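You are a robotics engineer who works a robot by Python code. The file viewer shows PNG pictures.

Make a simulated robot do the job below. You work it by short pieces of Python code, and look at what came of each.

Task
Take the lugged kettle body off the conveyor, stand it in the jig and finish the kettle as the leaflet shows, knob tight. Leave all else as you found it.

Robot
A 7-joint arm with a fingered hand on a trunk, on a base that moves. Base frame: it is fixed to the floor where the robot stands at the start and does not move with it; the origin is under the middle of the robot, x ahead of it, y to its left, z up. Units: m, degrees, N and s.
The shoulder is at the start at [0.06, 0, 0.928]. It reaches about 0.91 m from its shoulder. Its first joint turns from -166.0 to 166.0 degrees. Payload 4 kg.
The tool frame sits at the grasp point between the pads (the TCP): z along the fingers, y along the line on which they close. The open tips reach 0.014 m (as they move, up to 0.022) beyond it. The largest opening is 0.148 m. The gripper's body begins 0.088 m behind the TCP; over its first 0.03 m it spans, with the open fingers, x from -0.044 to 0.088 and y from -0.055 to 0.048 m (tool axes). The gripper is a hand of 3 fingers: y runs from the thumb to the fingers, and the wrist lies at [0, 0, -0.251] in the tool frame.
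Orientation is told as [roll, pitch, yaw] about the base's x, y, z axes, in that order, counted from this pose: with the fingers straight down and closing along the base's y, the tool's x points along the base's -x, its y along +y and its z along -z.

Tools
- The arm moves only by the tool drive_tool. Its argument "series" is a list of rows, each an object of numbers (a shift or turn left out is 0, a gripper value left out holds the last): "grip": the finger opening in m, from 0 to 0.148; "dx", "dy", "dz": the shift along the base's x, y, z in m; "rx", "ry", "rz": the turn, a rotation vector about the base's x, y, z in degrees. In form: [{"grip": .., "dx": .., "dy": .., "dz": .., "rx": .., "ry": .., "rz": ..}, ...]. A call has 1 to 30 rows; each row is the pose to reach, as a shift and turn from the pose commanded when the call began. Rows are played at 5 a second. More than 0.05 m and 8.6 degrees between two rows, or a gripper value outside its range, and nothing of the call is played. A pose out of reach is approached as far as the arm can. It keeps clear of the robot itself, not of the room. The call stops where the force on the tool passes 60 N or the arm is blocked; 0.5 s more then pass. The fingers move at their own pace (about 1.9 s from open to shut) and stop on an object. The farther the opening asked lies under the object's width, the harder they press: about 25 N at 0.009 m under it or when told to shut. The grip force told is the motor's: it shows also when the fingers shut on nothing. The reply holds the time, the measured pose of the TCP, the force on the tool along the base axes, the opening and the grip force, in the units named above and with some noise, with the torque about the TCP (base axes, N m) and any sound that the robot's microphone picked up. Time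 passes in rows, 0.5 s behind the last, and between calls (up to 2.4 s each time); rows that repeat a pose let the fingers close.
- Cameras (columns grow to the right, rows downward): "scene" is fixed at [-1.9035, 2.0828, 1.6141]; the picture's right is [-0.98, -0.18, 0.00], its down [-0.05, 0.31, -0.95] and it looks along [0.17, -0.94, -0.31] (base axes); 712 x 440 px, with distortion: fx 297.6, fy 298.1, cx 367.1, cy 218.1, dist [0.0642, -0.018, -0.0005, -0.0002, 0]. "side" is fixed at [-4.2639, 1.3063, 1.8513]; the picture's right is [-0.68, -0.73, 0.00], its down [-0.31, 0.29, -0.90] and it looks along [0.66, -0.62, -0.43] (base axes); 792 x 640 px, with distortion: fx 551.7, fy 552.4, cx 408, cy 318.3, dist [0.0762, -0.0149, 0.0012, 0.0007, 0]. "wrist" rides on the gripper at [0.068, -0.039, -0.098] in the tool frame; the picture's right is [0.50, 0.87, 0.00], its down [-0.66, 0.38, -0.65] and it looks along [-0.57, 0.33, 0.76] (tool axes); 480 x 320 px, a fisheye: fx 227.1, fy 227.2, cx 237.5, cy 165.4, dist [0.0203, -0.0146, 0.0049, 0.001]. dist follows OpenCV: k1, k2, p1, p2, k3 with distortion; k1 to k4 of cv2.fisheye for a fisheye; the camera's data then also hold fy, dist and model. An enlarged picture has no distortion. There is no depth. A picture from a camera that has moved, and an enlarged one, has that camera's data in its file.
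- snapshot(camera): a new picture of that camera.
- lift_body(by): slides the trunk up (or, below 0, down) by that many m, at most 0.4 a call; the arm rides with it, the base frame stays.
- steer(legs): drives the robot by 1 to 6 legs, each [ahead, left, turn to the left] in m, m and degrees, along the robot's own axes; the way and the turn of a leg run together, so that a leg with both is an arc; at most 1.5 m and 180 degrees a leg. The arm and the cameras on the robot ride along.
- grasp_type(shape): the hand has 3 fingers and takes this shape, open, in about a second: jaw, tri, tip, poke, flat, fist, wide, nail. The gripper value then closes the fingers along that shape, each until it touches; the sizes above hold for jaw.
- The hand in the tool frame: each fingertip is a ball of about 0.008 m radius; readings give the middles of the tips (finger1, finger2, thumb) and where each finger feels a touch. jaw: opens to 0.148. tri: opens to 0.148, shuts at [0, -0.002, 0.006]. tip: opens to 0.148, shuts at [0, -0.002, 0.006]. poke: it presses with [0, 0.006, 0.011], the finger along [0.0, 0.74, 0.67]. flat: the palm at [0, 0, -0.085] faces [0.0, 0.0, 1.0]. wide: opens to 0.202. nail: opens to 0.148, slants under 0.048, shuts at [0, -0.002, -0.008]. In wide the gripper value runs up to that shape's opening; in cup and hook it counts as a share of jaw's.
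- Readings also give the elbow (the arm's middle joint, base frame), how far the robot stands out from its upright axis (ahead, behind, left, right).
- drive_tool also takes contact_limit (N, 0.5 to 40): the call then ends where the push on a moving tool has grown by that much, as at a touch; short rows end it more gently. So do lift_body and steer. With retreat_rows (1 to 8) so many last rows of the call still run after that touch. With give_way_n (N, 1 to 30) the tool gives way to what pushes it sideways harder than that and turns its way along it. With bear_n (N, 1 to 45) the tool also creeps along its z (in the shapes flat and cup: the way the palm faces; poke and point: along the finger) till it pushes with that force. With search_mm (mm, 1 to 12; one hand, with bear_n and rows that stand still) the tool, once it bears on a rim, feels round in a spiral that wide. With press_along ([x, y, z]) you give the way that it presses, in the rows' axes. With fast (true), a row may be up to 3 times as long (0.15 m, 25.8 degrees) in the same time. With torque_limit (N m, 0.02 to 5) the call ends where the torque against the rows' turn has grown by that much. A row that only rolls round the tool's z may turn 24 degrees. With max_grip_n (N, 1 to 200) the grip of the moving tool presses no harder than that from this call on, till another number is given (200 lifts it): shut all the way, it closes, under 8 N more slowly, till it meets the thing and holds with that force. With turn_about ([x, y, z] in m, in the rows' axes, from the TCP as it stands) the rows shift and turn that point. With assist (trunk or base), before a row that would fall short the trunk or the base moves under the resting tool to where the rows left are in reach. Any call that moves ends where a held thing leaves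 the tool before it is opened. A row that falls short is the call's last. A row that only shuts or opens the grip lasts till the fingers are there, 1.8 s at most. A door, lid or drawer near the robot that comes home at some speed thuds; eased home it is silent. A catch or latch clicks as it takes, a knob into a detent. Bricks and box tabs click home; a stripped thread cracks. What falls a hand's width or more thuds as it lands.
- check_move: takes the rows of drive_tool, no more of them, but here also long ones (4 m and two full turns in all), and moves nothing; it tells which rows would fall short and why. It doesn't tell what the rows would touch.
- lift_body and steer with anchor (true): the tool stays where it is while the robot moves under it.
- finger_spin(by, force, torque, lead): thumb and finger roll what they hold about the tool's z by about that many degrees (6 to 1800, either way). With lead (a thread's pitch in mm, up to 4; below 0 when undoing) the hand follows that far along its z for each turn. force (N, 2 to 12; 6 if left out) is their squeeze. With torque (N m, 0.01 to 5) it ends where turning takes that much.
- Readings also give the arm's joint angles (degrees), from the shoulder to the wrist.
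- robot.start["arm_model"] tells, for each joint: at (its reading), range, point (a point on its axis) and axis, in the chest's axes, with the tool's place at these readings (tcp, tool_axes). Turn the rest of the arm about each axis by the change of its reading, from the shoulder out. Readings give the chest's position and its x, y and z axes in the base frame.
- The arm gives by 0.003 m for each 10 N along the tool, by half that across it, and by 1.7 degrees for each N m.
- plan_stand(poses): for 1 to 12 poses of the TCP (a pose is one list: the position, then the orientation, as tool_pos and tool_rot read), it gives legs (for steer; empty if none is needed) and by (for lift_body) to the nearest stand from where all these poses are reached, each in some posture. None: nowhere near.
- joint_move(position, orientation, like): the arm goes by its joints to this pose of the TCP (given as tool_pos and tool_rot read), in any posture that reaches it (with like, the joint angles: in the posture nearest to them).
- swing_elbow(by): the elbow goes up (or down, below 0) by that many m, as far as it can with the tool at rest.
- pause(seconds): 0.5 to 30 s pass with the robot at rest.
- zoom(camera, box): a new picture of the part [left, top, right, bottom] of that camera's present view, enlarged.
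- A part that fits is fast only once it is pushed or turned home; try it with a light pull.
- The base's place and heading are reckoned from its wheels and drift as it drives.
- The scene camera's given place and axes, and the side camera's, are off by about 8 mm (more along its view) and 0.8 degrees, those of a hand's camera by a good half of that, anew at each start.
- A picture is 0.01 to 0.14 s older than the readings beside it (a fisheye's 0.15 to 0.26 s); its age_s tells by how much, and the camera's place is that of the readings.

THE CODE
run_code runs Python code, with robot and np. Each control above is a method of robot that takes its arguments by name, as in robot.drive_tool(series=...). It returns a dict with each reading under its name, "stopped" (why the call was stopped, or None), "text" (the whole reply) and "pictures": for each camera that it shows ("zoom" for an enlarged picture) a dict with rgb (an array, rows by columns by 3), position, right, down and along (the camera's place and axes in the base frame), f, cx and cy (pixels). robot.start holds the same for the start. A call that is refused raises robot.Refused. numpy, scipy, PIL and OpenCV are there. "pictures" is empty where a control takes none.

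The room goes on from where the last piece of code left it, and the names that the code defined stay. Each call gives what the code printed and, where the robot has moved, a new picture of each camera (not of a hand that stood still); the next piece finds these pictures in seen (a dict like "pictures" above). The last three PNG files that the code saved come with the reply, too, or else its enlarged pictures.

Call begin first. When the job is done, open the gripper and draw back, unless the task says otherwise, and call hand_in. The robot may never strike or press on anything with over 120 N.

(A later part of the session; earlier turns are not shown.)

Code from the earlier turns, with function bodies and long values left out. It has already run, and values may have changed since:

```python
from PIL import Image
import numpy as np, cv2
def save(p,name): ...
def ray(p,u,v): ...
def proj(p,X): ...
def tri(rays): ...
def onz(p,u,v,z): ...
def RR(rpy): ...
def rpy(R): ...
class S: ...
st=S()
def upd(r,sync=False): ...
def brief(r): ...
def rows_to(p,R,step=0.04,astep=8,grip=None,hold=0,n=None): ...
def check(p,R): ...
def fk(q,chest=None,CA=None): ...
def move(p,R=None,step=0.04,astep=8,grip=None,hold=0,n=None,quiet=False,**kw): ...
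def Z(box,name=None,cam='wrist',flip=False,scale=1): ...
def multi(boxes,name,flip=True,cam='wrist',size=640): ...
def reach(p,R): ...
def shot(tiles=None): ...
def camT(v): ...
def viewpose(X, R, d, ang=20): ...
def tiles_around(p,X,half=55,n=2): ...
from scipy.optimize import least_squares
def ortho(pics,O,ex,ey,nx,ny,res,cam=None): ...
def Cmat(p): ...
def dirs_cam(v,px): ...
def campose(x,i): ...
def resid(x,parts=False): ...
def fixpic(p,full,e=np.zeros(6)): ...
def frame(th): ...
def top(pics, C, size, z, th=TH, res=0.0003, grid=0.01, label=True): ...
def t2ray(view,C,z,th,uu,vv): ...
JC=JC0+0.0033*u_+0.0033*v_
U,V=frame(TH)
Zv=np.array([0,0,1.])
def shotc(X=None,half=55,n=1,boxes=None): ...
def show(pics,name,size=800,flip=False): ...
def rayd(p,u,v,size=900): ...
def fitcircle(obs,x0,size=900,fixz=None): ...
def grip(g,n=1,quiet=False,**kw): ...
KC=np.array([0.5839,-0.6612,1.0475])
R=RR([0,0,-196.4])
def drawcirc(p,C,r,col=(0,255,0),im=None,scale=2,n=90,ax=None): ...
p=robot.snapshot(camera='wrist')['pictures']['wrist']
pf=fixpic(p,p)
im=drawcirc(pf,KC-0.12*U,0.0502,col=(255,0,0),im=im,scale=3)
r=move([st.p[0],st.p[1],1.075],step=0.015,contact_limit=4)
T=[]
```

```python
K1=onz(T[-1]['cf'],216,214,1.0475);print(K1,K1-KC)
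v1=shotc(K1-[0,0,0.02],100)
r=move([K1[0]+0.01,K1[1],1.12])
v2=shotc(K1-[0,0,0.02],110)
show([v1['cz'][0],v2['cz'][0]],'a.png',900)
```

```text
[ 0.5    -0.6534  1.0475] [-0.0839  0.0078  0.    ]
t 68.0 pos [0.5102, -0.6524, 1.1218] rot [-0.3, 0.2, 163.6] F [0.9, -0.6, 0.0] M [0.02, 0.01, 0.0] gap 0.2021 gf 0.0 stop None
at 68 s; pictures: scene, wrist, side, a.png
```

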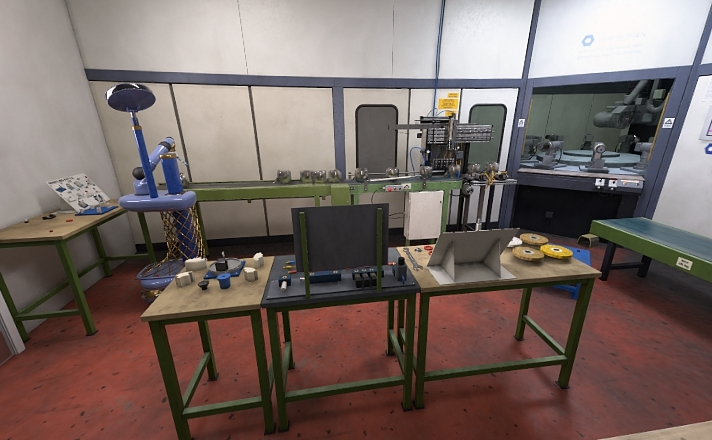

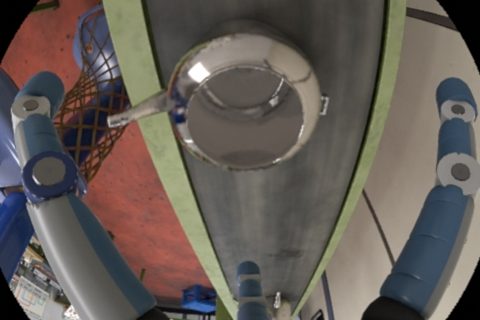

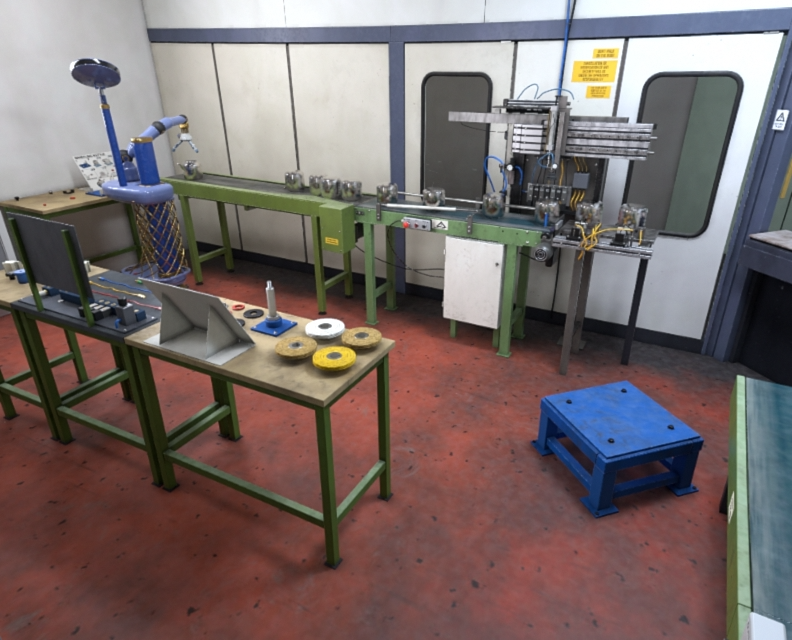

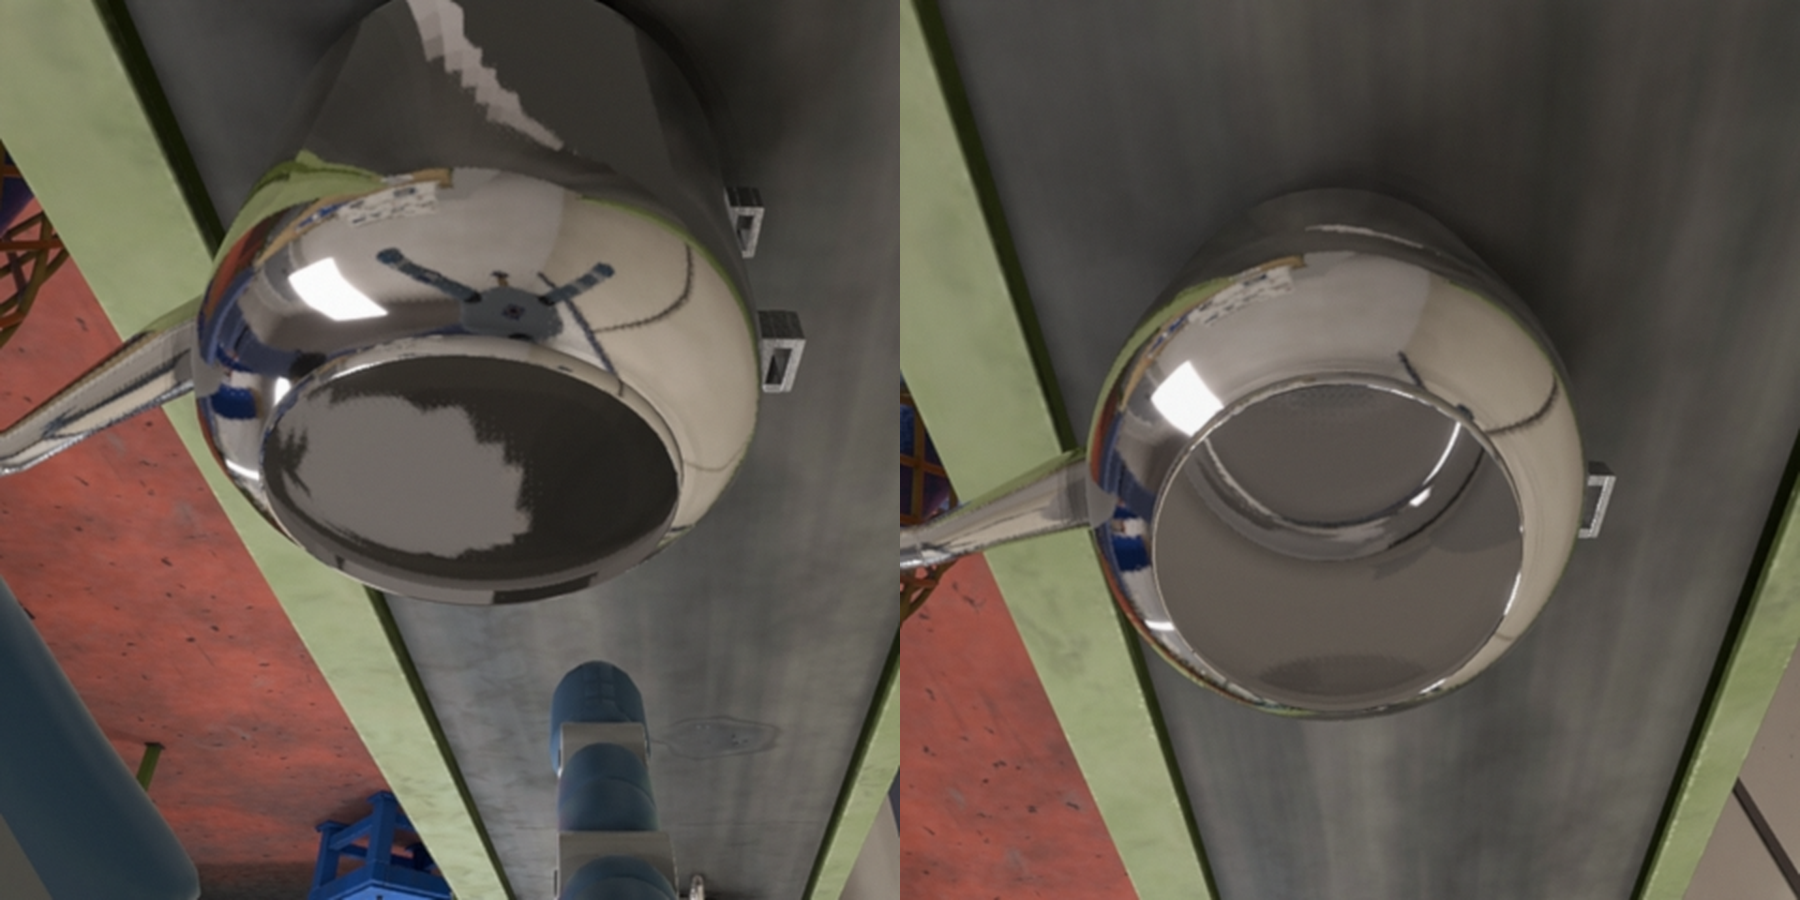

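```python
a,b=v1['cz'][0],v2['cz'][0]
kx,er=fitcircle([(a,[(262,460),(300,390),(370,360),(450,351),(540,360),(620,398),(682,480),(655,545),(580,587),(480,603),(380,588),(300,540)]),(b,[(253,550),(275,470),(340,405),(440,381),(520,398),(590,455),(624,540),(602,620),(535,688),(440,711),(350,690),(280,628)])],[0.5,-0.65,1.047,0.05]);print(kx,er)
tipp=onz(v2['cf'],109,122,1.043);print(tipp,np.degrees(np.arctan2(*(tipp-kx[:3])[[1,0]])))
print('upper lug outer corners',tri([rayd(a,805,340),rayd(b,715,477)]),tri([rayd(a,791,391),rayd(b,698,536)]))
KC=kx[:3].copy()
r=move([KC[0],KC[1],1.06])
v=shotc(KC-[0,0,0.01],130)
im=drawcirc(v['cz'][0],KC,0.0495);Image.fromarray(im).save('a.png')
```

```text
[ 0.4903 -0.6554  1.0478  0.0499] 0.0008
[ 0.4639 -0.5299  1.043 ] 101.8763163967947
upper lug outer corners (array([ 0.5184, -0.7402,  1.0006]), [0.0002, 0.0002]) (array([ 0.4989, -0.7445,  1.0015]), [0.0003, 0.0003])
t 69.2 pos [0.4891, -0.6554, 1.062] rot [-0.5, 0.1, 163.6] F [0.9, 0.4, -0.1] M [0.01, -0.03, -0.02] gap 0.2021 gf 0.0 stop None
at 70 s; pictures: scene, wrist, side, a.png
```

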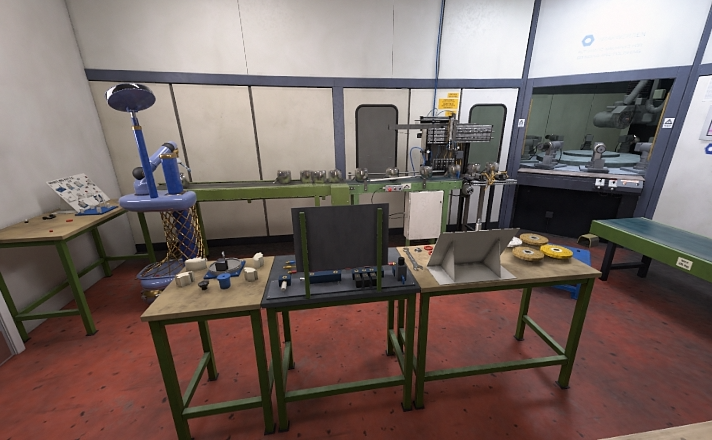

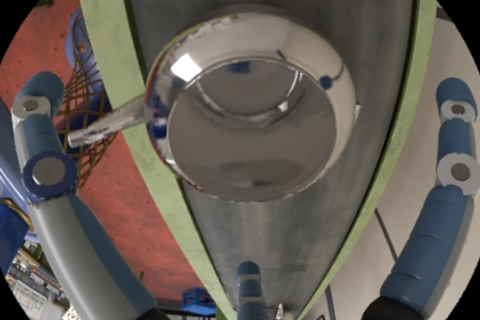

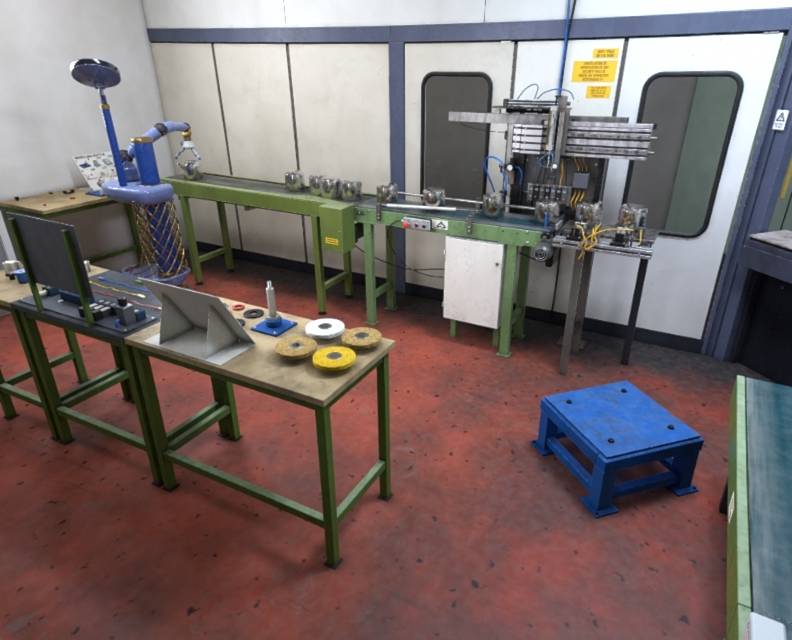

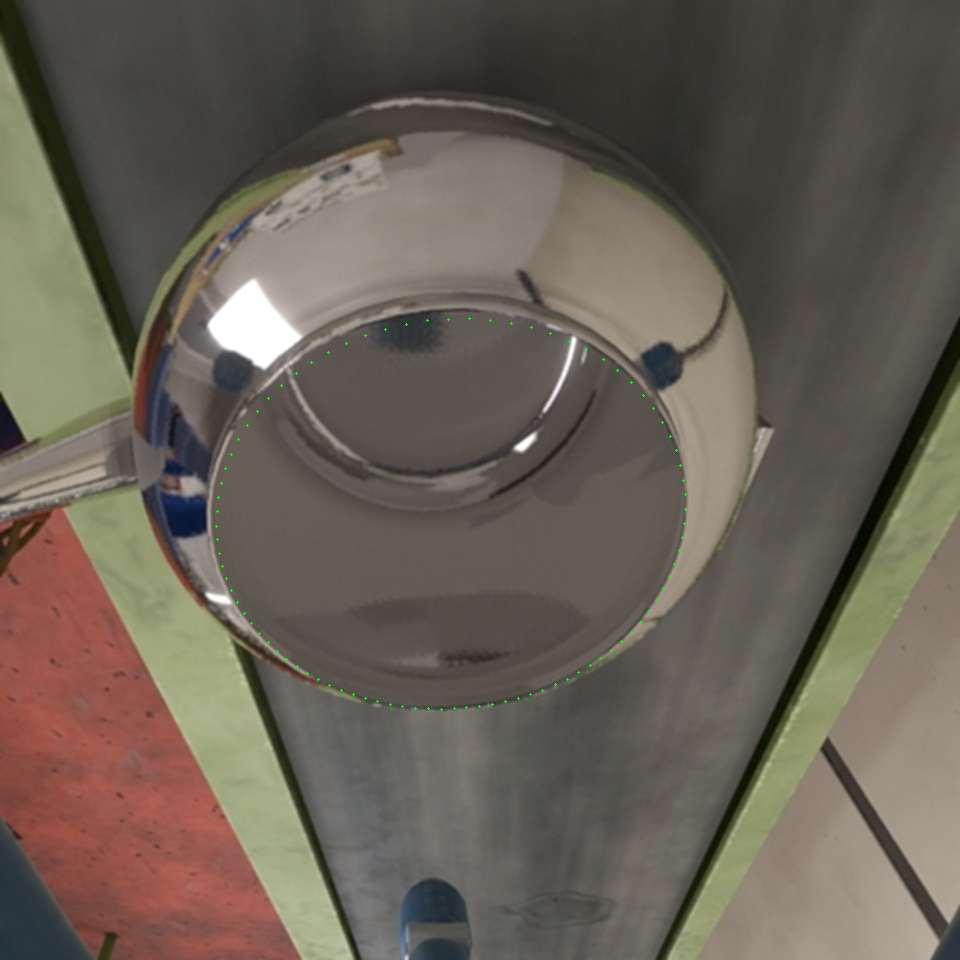

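```python
R=RR([0.3,0,-198.1])
r=move([KC[0]+0.001,KC[1],1.000],R,step=0.01,contact_limit=4)
v=shotc();im=drawcirc(v['cf'],KC,0.0495);Image.fromarray(im).save('b.png')
show([Z([165,135,215,185],cam='side')],'a.png',800)
```

```text
t 72.5 pos [0.4922, -0.6576, 0.9995] rot [-0.1, 0.2, 161.9] F [1.2, 0.5, -0.4] M [-0.01, 0.01, -0.02] gap 0.2021 gf 0.0 stop None
at 73 s; pictures: scene, wrist, side, b.png, a.png
```

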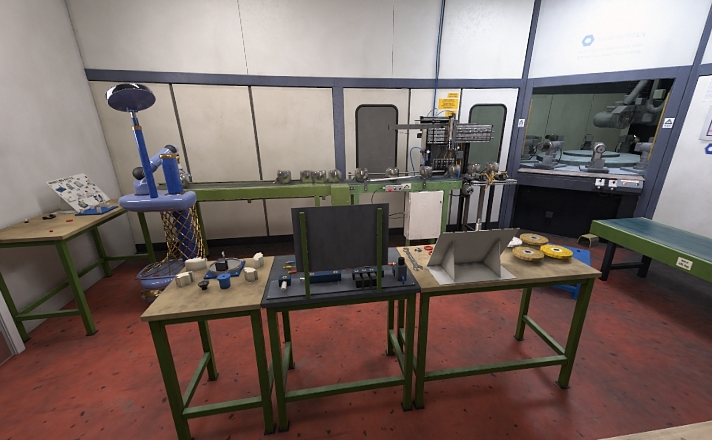

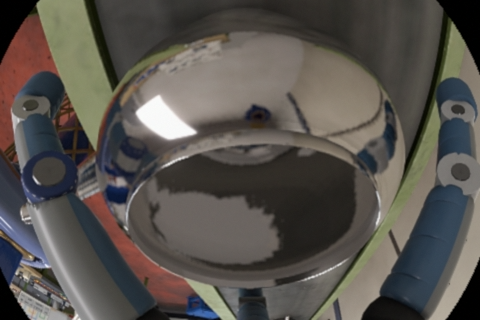

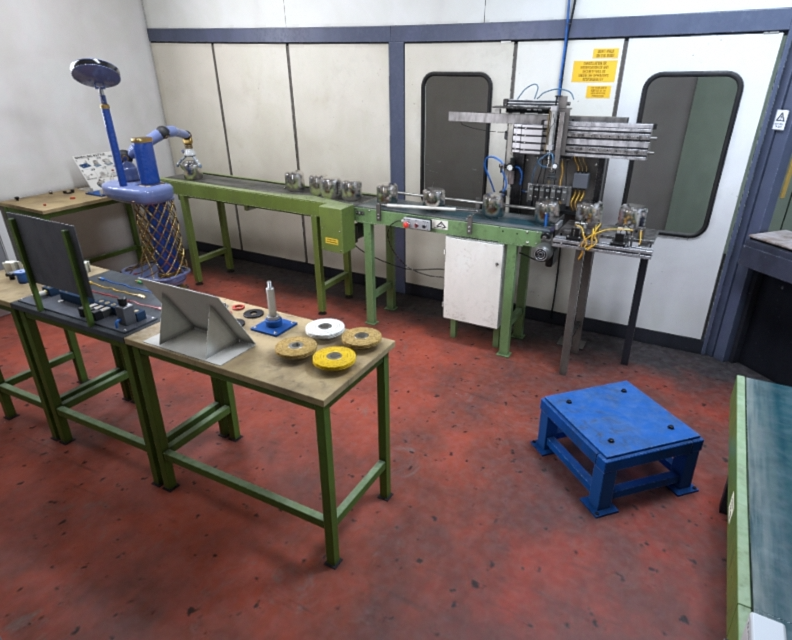

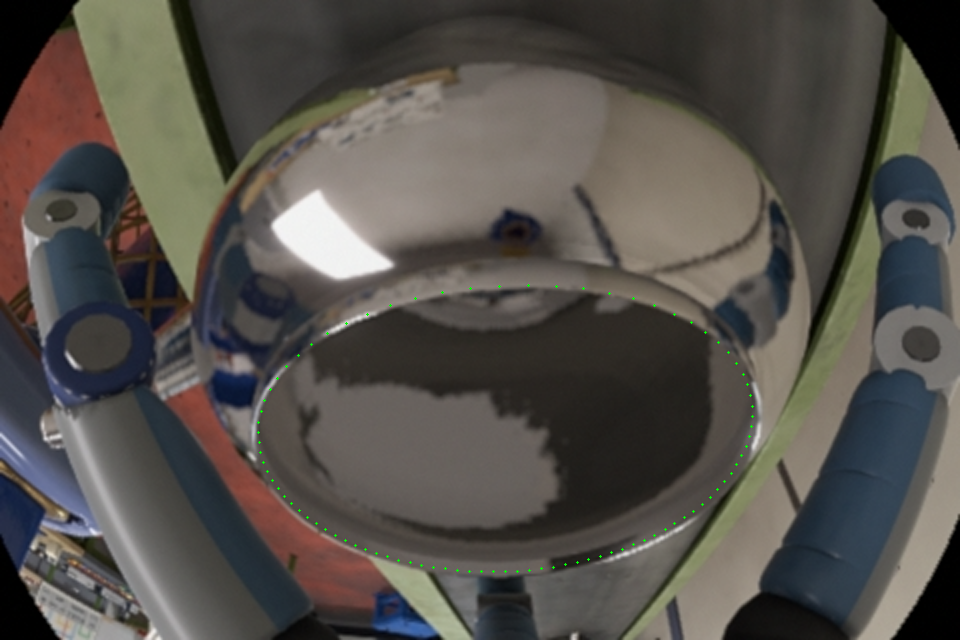

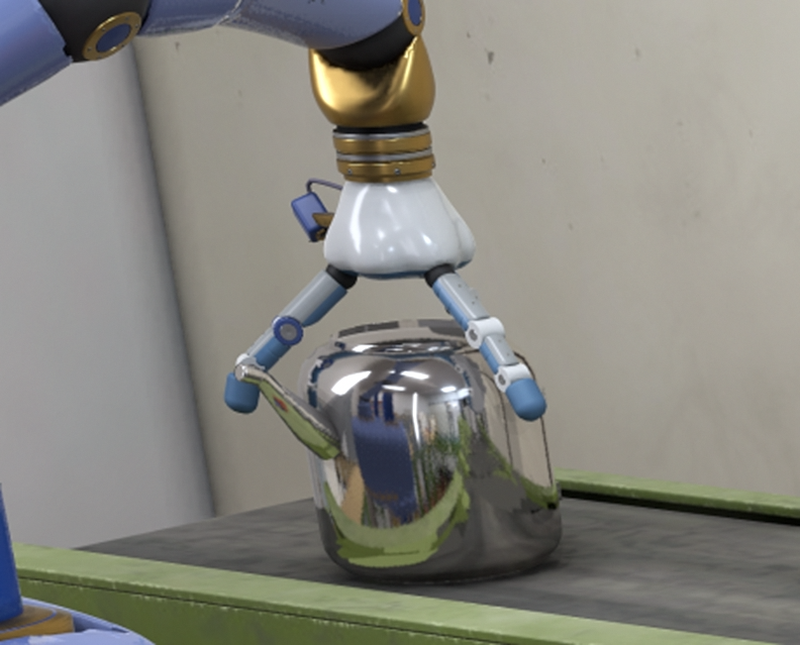

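```python
r=upd(robot.drive_tool(series=[{'grip':g} for g in (0.19,0.18,0.17,0.16,0.15,0.13,0.13,0.13)],max_grip_n=20));print(r['text'])
show([Z([165,135,215,185],cam='side')],'a.png',800)
```

```text
time: 76.5
tool_pos: [0.4939, -0.6563, 1.002]
tool_rot: [0.3, 0.1, 162.0]
force: [1.1, 2.5, 2.8]
mean force: [-0.03, 1.21, 0.97]
moment: [-0.12, 0.02, -0.02]
finger_gap: 0.1444
grasp_force: 9.3
shape: wide
fingertips: [[0.0686, 0.0408, 0.0052], [-0.0726, 0.042, 0.0051], [-0.0001, -0.0832, 0.0042]]
touch: [[0.0574, 0.0325, -0.0303], [-0.0591, 0.0341, -0.0313], [0.0, -0.0689, -0.0315]]
joint angles: [-55.1, -58.1, -121.8, 71.0, -48.4, 75.2, 59.8]
elbow: [0.3026, -0.4002, 1.3101]
joints allow a turn about the tool's z of: [120.0, -240.0]
trunk travel left (down, up): [-0.583, 0.007]
robot x, y, heading: [0.2866, -0.1248, 20.6]
stands out: [0.261, 0.347, 0.356, 0.656]
chest position: [0.2855, -0.1264, 1.1488]
chest axes: [[0.9362, 0.3516, 0.0], [-0.3516, 0.9362, -0.0004], [-0.0001, 0.0003, 1.0]]
at 77 s; pictures: scene, wrist, side, a.png
```

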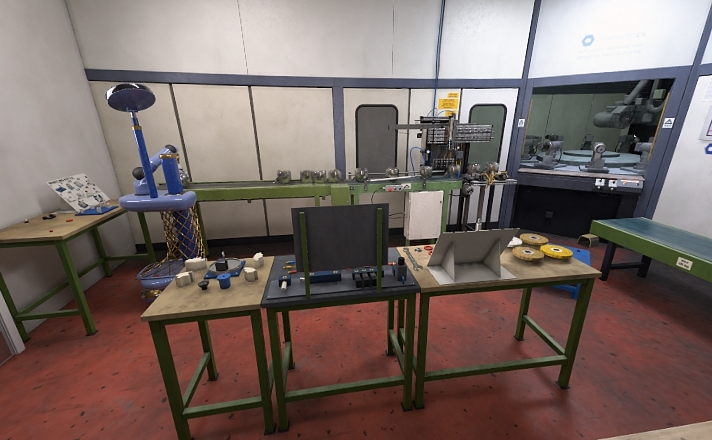

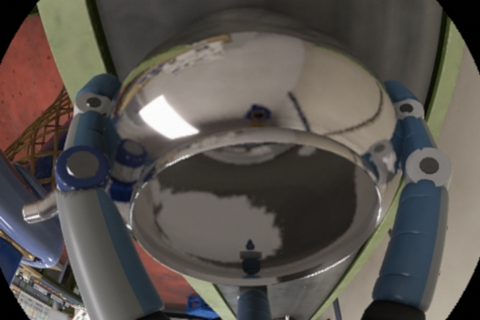

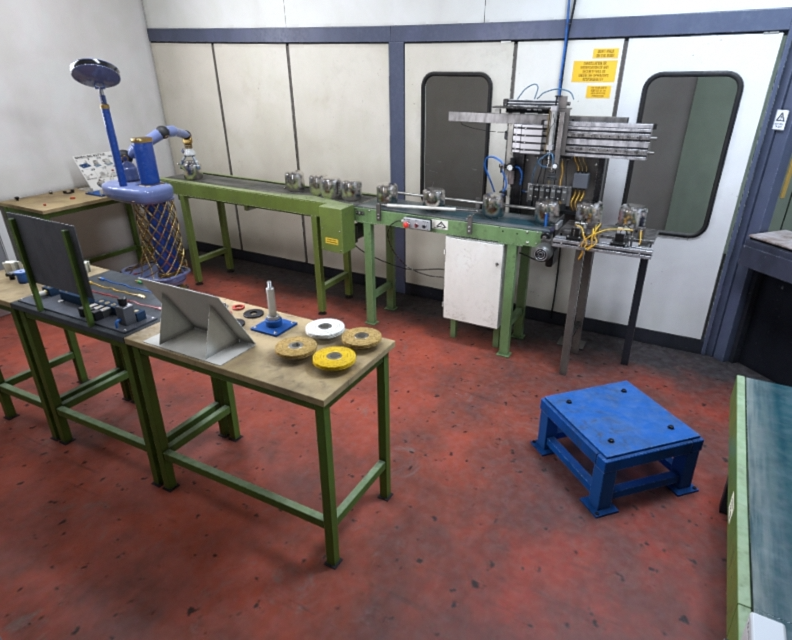

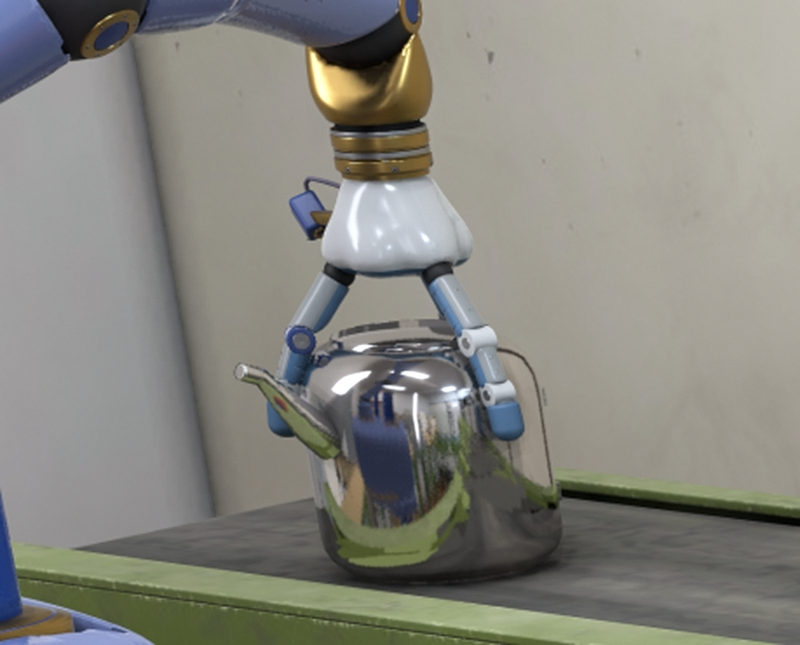

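```python
def brief(r):
    print('t',r.get('time'),'pos',r['tool_pos'],'rot',r['tool_rot'],'F',r.get('mean force',r['force']),'M',r['moment'],'gap',r['finger_gap'],'gf',r['grasp_force'],'stop',r['stopped'],*[(k,r[k]) for k in r if k in('touch','sound','sounds','heard')])
    ex=[l for l in r['text'].split('\n') if l.split(':')[0] not in ('time','tool_pos','tool_rot','force','mean force','moment','finger_gap','grasp_force','shape','fingertips','touch','joint angles','elbow',"joints allow a turn about the tool's z of",'trunk travel left (down, up)','robot x, y, heading','stands out','chest position','chest axes')]
    if ex: print('  >>',ex)
r=grip(0.11,n=3,max_grip_n=25)
r=move(st.p+[0,0,0.012],step=0.004,hold=3)
v=shotc();brief(st.last)
im=drawcirc(v['cf'],KC+[0,0,0.012],0.0495);Image.fromarray(im).save('b.png')
show([Z([165,135,215,185],cam='side')],'a.png',800)
```

```text
t 77.6 pos [0.494, -0.6563, 1.0023] rot [0.3, 0.1, 162.0] F [-0.13, 2.77, 3.16] M [-0.1, 0.01, -0.02] gap 0.1436 gf 18.2 stop None ('touch', [[0.0574, 0.0327, -0.0297], [-0.0592, 0.0342, -0.0313], [0.0, -0.0686, -0.0312]])
[[0.0685, 0.0389, 0.0058], [-0.0695, 0.0408, 0.0052], [0.0001, -0.0831, 0.0054]] [('touch', [[0.0574, 0.0327, -0.0297], [-0.0592, 0.0342, -0.0313], [0.0, -0.0686, -0.0312]])]
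t 79.2 pos [0.4916, -0.657, 1.0115] rot [0.1, 0.2, 162.0] F [0.09, -0.38, -4.08] M [-0.02, 0.01, 0.01] gap 0.1422 gf 25.0 stop None ('touch', [[0.0633, 0.037, -0.0007], [-0.0591, 0.0339, -0.0315], [-0.0004, -0.0694, -0.0312]])
t 79.7 pos [0.4915, -0.657, 1.0114] rot [0.1, 0.2, 162.0] F [0.07, 0.15, -3.78] M [-0.04, 0.01, -0.02] gap 0.1422 gf 25.4 stop None ('touch', [[0.0624, 0.0369, -0.0008], [-0.0591, 0.0345, -0.0308], [-0.0006, -0.0688, -0.0307]])
at 80 s; pictures: scene, wrist, side, b.png, a.png
```

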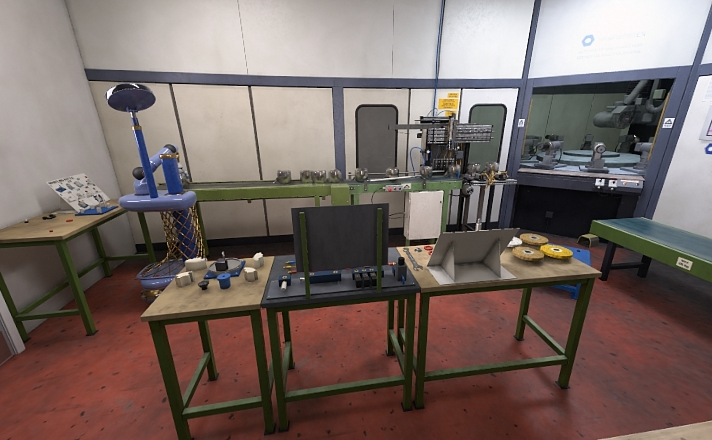

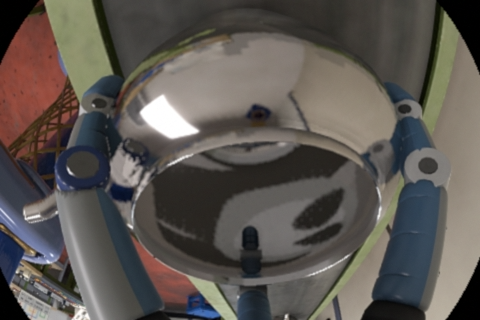

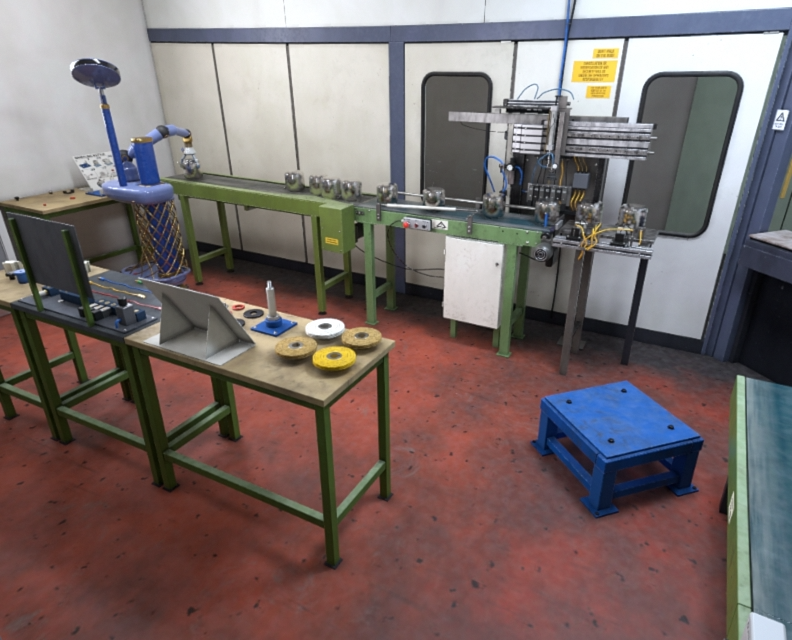

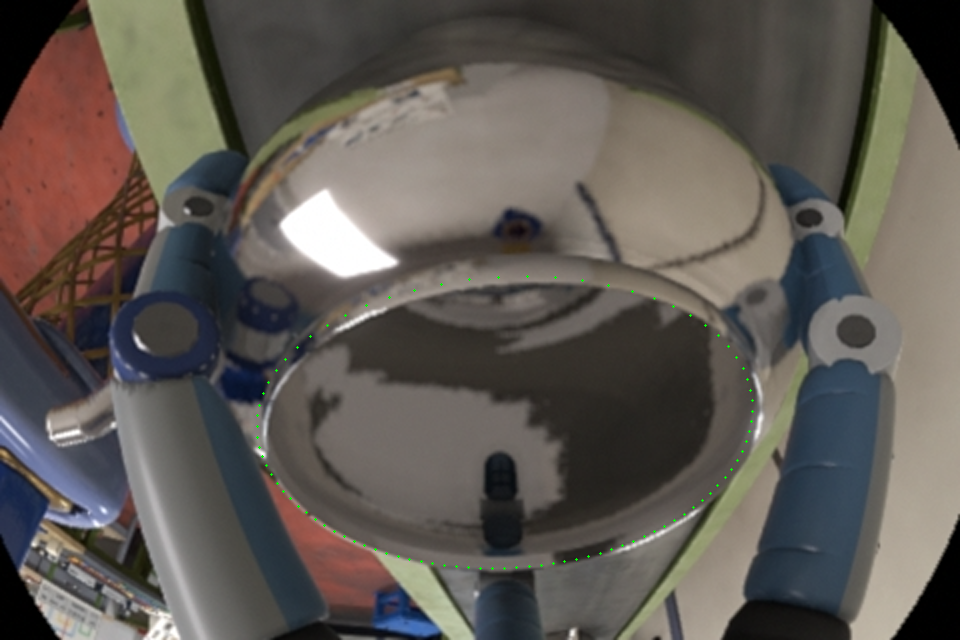

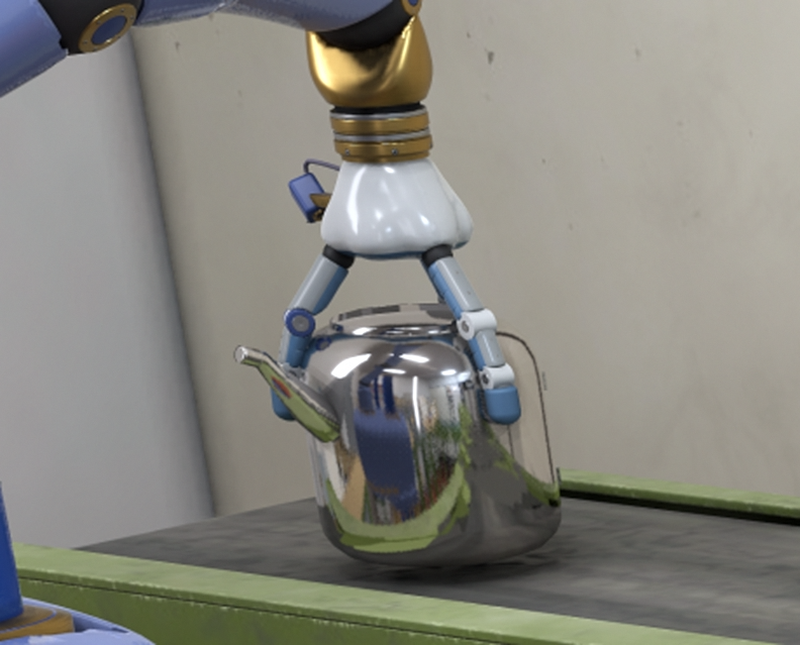

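```python
r=move([0.492,-0.657,1.10],step=0.012)
R=RR([0,0,-198.1+90]);print(reach([0.69,-0.42,1.10],R))
r=move([0.69,-0.42,1.10],R,step=0.02,astep=4)
R=RR([0,0,-11.2]);print(reach([JC[0],JC[1],1.10],R))
r=move([JC[0],JC[1],1.10],R,step=0.02,astep=4)
v=shotc(boxes=[[100,0,400,300],[0,160,110,270]]);print(st.last['joint angles'])
show(v['cz'],'b.png',900)
show([Z([70,180,130,225],cam='scene'),Z([80,145,150,205],cam='side')],'a.png',800)
```

```text
t 81.9 pos [0.4934, -0.6595, 1.1] rot [0.1, 0.2, 162.0] F [0.7, -0.5, -2.8] M [-0.03, -0.01, 0.0] gap 0.1423 gf 25.9 stop None ('touch', [[0.0579, 0.0341, -0.0297], [-0.0592, 0.0342, -0.031], [-0.0005, -0.0688, -0.031]])
(True, 'every row is in reach')
t 86.9 pos [0.692, -0.421, 1.1012] rot [-0.2, 0.1, -108.1] F [0.1, 0.1, -3.7] M [-0.02, 0.0, -0.01] gap 0.1423 gf 25.0 stop None ('touch', [[0.0634, 0.0364, -0.001], [-0.059, 0.0337, -0.0293], [-0.0006, -0.0693, -0.031]])
(True, 'every row is in reach')
t 92.3 pos [0.7799, -0.0294, 1.1001] rot [-0.2, 0.0, -11.4] F [-0.6, 0.2, -3.6] M [0.05, 0.03, -0.01] gap 0.1423 gf 25.2 stop None ('touch', [[0.0614, 0.0364, -0.0009], [-0.0585, 0.0343, -0.0305], [-0.0005, -0.069, -0.0307]])
[-114.8, -53.7, -88.2, 98.0, -53.9, 86.8, -25.7]
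at 93 s; pictures: scene, wrist, side, b.png, a.png
```

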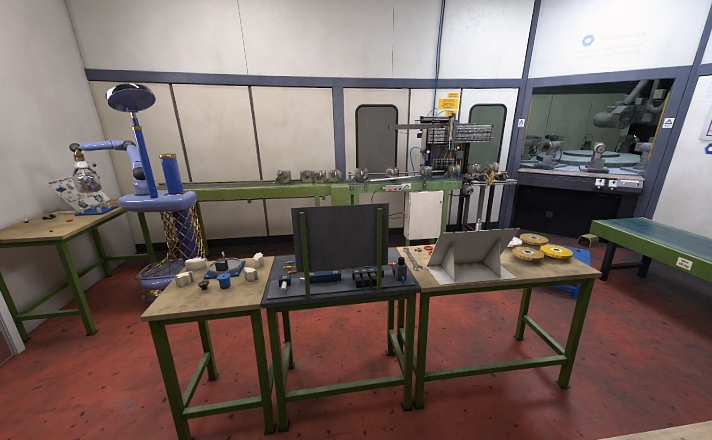

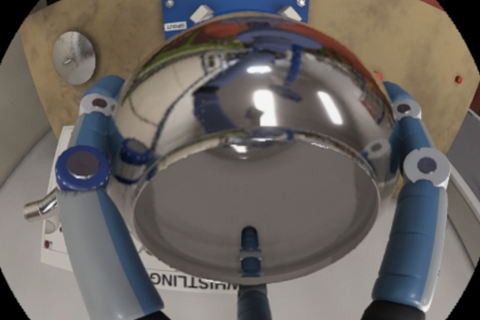

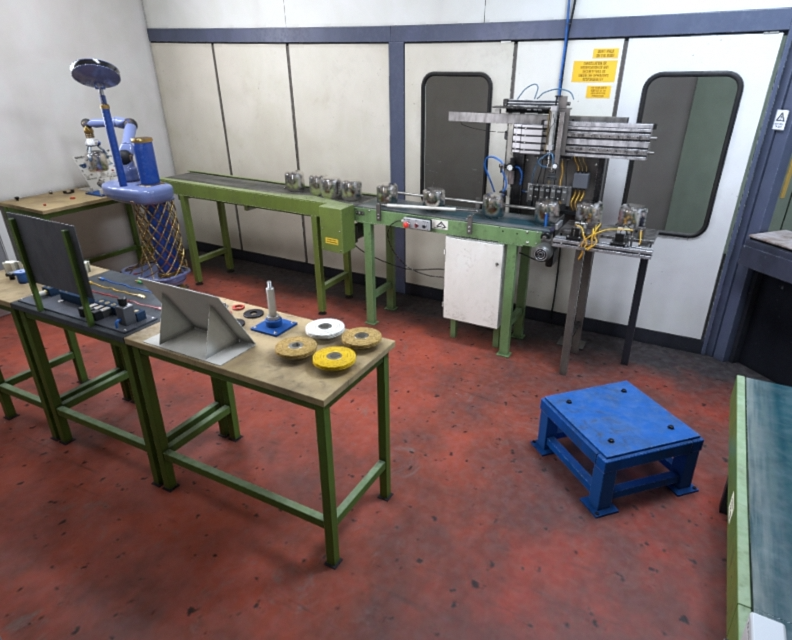

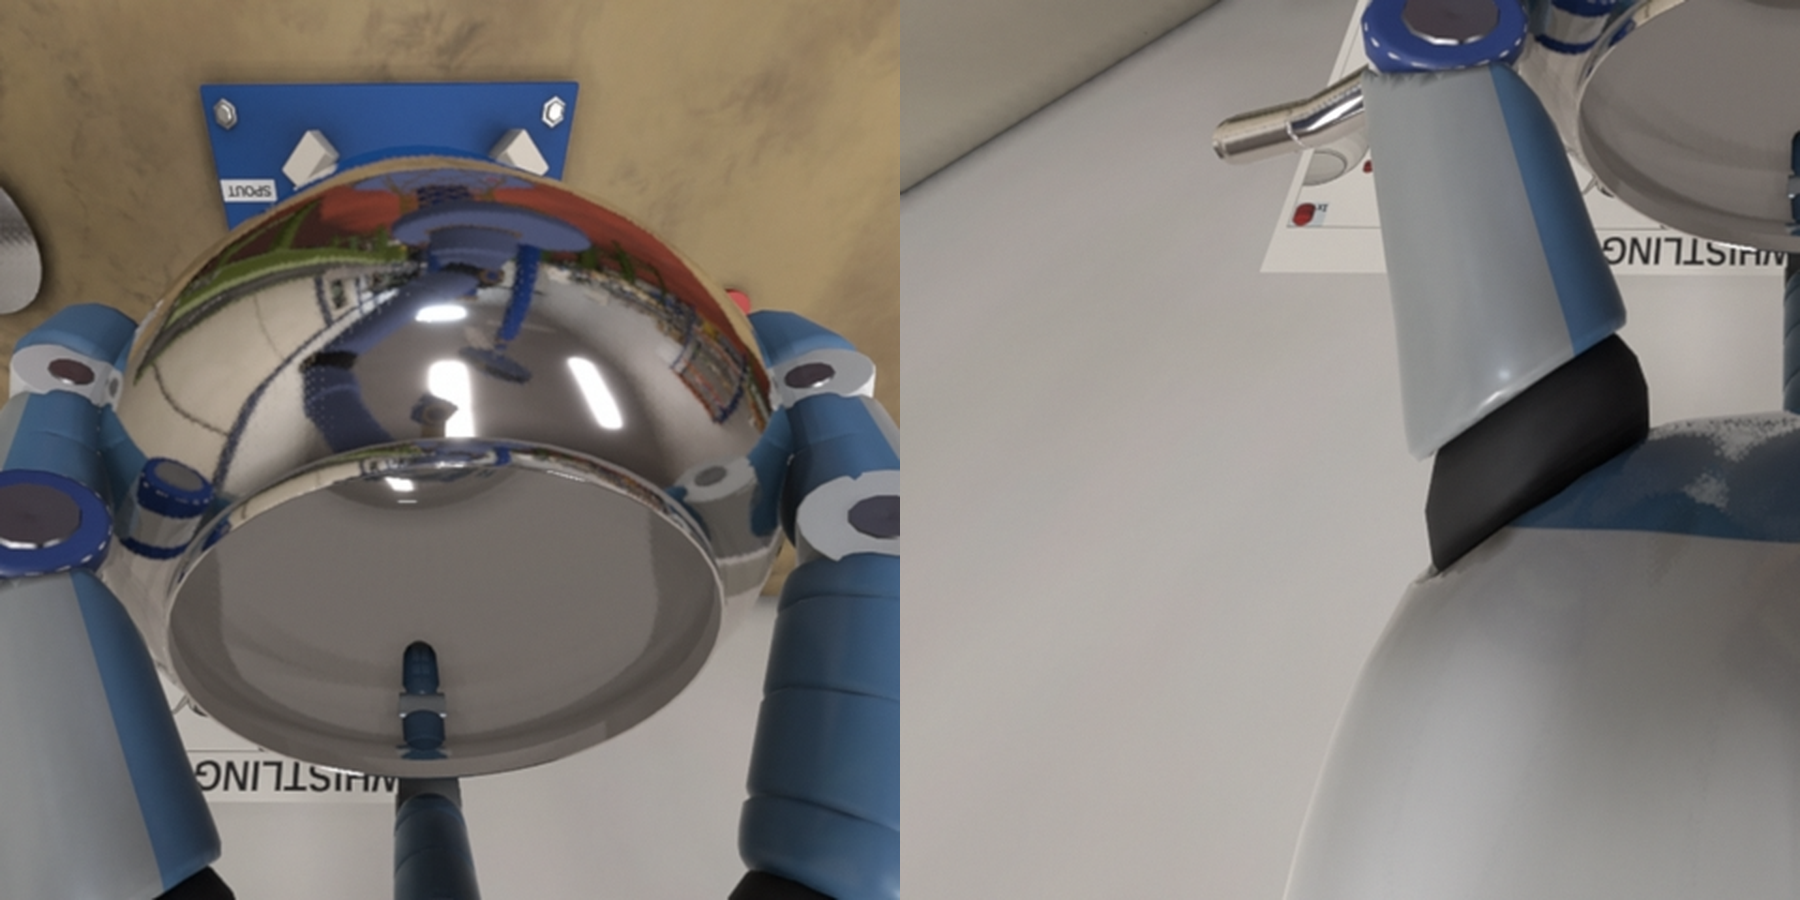

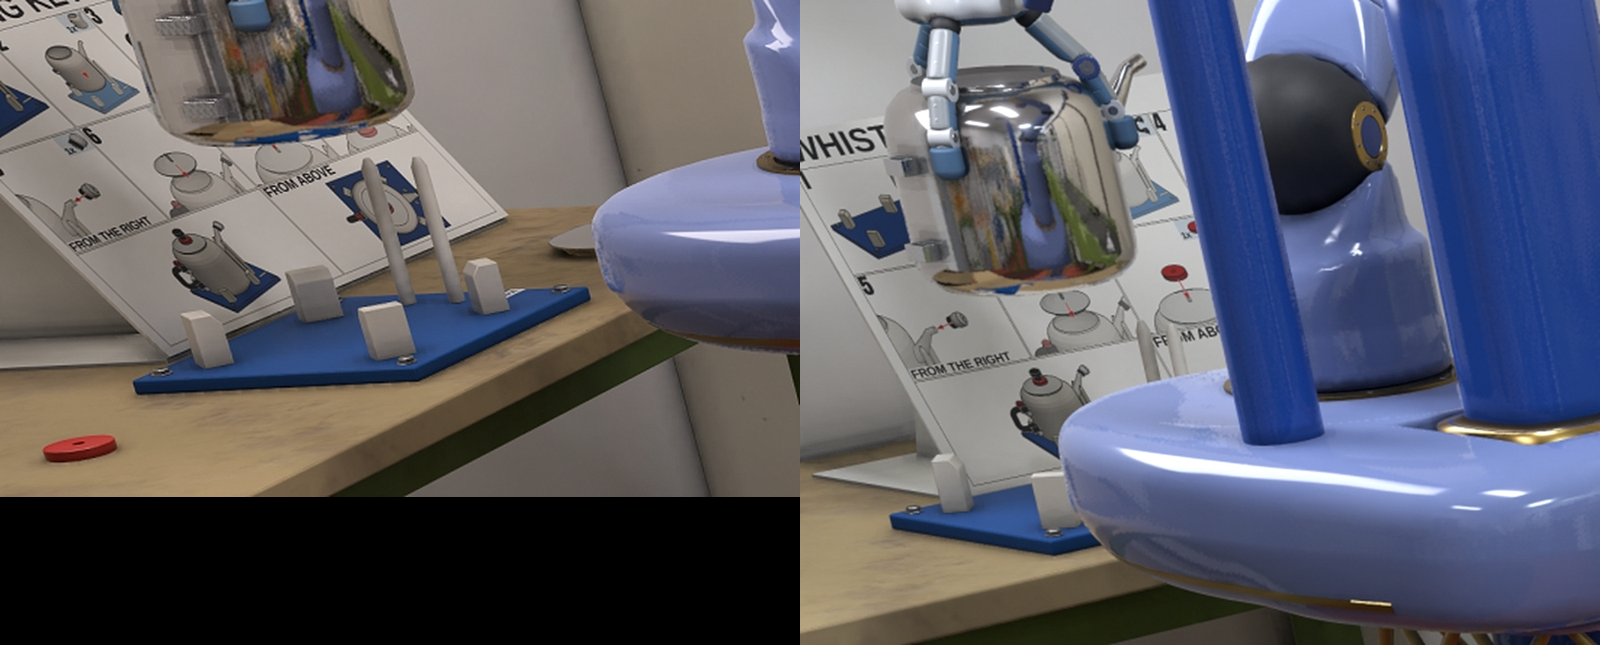

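```python
a,b=v['cz']
def fitcircle_r(obs,x0,rad,size=900):
    rs=[rayd(p,u,v,size) for p,pts in obs for u,v in pts]
    f=lambda x:[np.linalg.norm((o+d*(x[2]-o[2])/d[2])[:2]-x[:2])-rad for o,d in rs]
    s=least_squares(f,x0,x_scale=0.001);return s.x,np.round(np.std(s.fun),5)
kx,er=fitcircle_r([(a,[(167,620),(200,538),(300,476),(440,452),(580,471),(680,528),(723,615),(692,690),(600,750),(460,776),(320,762),(220,710)])],[0.78,-0.03,1.147],0.05);print(kx,er,kx-v['pos'],kx-st.p)
def J(X): X=np.array(X)-JC; return np.array([X@U,X@V,X[2]])
def W(u,v,z): return JC+U*u+V*v+Zv*(z-JC[2])
def hitz(rr,z): o,d=rr; return o+d*(z-o[2])/d[2]
print('rim in jig frame',J(kx))
tp=hitz(rayd(b,322,142),kx[2]-0.0045);print('tip',J(tp),J(tp)-J(kx))
print('corners',J(hitz(rayd(a,202,86),0.8305)),J(hitz(rayd(a,578,84),0.8305)),'expected u=-0.095, v=-0.125/+0.095')
```

```text
[ 0.7816 -0.0286  1.1476] 0.00117 [ 0.0019 -0.0005  0.0482] [ 0.0026 -0.0008  0.0476]
rim in jig frame [ 0.0022 -0.0016  0.3171]
tip [ 0.0027 -0.135   0.3126] [ 0.0004 -0.1334 -0.0045]
corners [-0.0939 -0.1236  0.    ] [-0.0936  0.0941  0.    ] expected u=-0.095, v=-0.125/+0.095
at 93 s; pictures: none, as the robot has not moved
```

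```python
def J(X): X=np.array(X,float); D=X-JC; return np.array([D@U,D@V,X[2]])
p=st.p-0.001*U+0.0018*V
r=move([p[0],p[1],1.02],step=0.015,contact_limit=5)
if not r['stopped']:
    r=move([p[0],p[1],0.92],step=0.005,contact_limit=5)
print(J(r['tool_pos']))
show([Z([70,180,130,225],cam='scene'),Z([80,155,150,215],cam='side')],'a.png',800)
```

```text
t 96.5 pos [0.7785, -0.0263, 1.0196] rot [-0.1, 0.0, -11.5] F [0.0, -0.2, -4.3] M [0.02, 0.0, -0.03] gap 0.1427 gf 25.2 stop None ('touch', [[0.0623, 0.0365, -0.0011], [-0.0595, 0.034, -0.0302], [0.0007, -0.0689, -0.0313]])
t 100.8 pos [0.7778, -0.0281, 0.9359] rot [0.0, 0.0, -11.5] F [-0.4, -1.4, -1.8] M [0.11, 0.06, 0.01] gap 0.1427 gf 25.0 stop stopped in row 19: the force on the tool changed by as much as was asked; the commanded pose now lies on the row's line, as far along as the tool got ('touch', [[0.0615, 0.0356, -0.0008], [-0.0596, 0.0343, -0.0305], [0.0003, -0.0688, -0.0309]])
  >> ["stopped in row 19: the force on the tool changed by as much as was asked; the commanded pose now lies on the row's line, as far along as the tool got"]
[-0.0012  0.0001  0.9359]
at 101 s; pictures: scene, wrist, side, a.png
```

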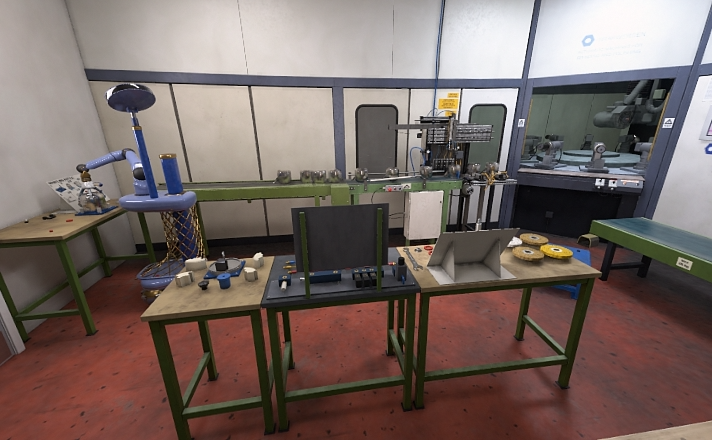

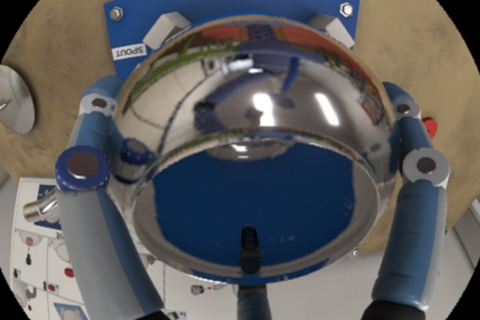

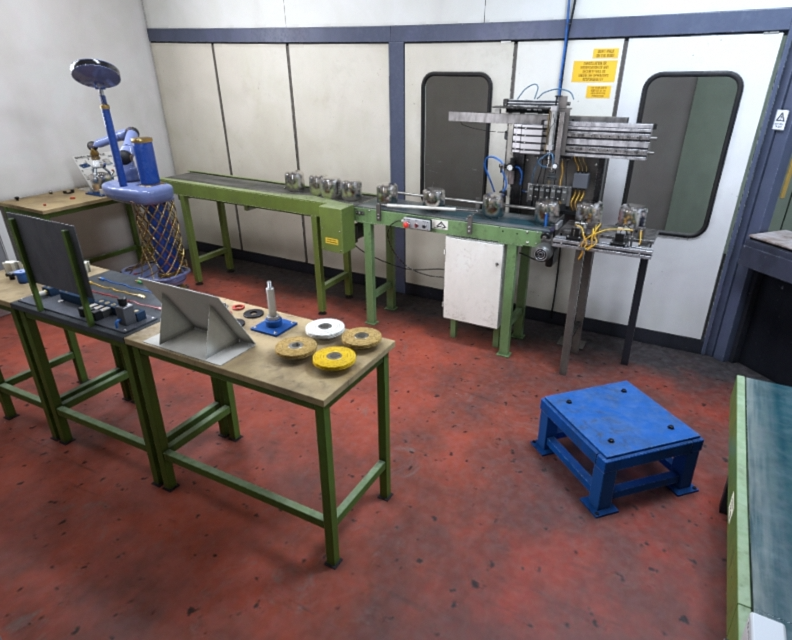

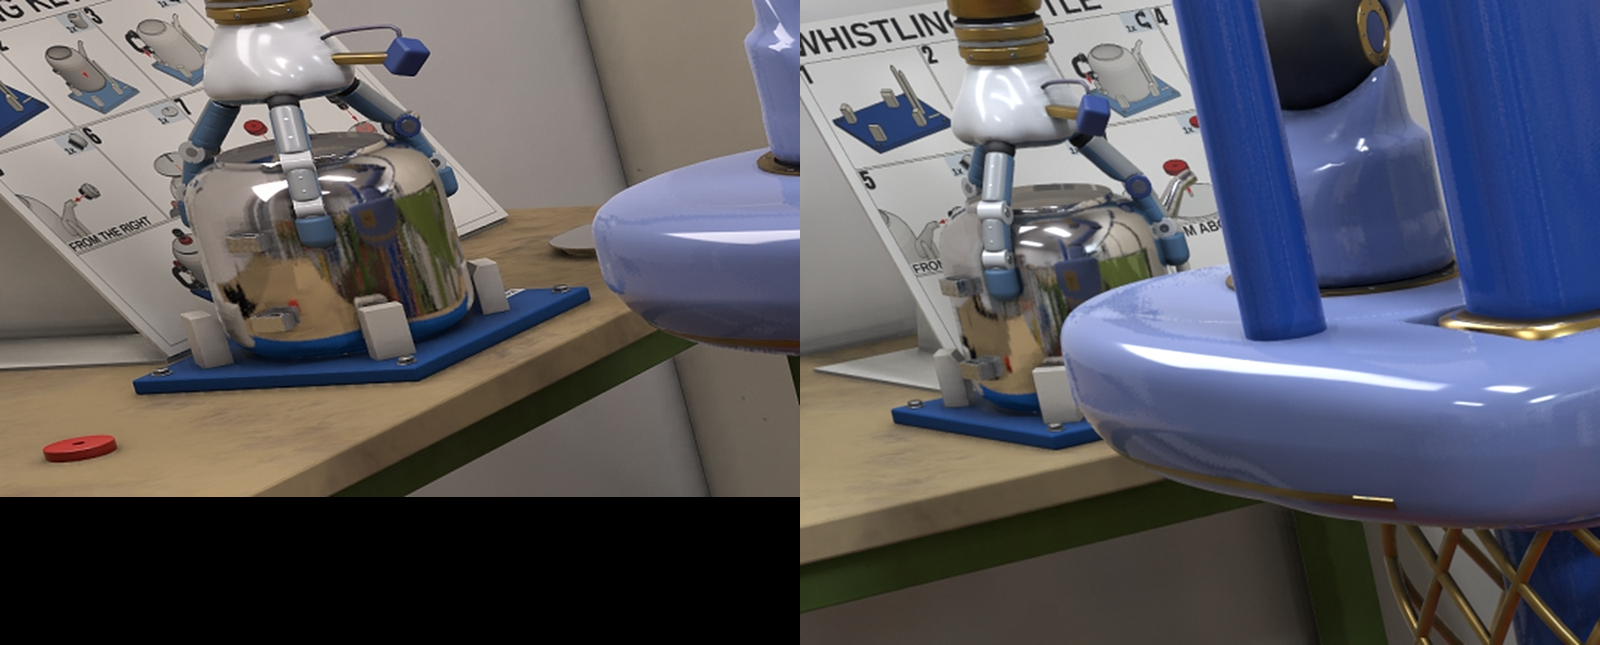

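```python
r=move(st.p-[0,0,0.001],hold=3)
r=upd(robot.drive_tool(series=[{'grip':g} for g in (0.145,0.16,0.18,0.195)]));brief(r)
r=move([st.p[0],st.p[1],1.06],step=0.015,contact_limit=5)
v=shotc(W(0,0,0.93),120);show(v['cz'],'a.png',900)
```

```text
t 101.8 pos [0.7779, -0.0282, 0.9358] rot [0.1, 0.0, -11.4] F [0.05, -0.61, -0.14] M [0.17, 0.09, -0.01] gap 0.1427 gf 25.0 stop None ('touch', [[0.062, 0.0361, -0.0012], [-0.0596, 0.034, -0.0306], [0.0, -0.069, -0.031]])
t 105.8 pos [0.7767, -0.0269, 0.9345] rot [0.1, 0.0, -11.5] F [0.06, -0.08, 0.02] M [0.01, 0.01, -0.03] gap 0.1939 gf 0.1 stop None
t 111.3 pos [0.7772, -0.0284, 1.0593] rot [0.1, 0.0, -11.4] F [0.7, -0.1, 0.5] M [0.02, 0.01, 0.02] gap 0.1939 gf 0.0 stop None
at 112 s; pictures: scene, wrist, side, a.png
```

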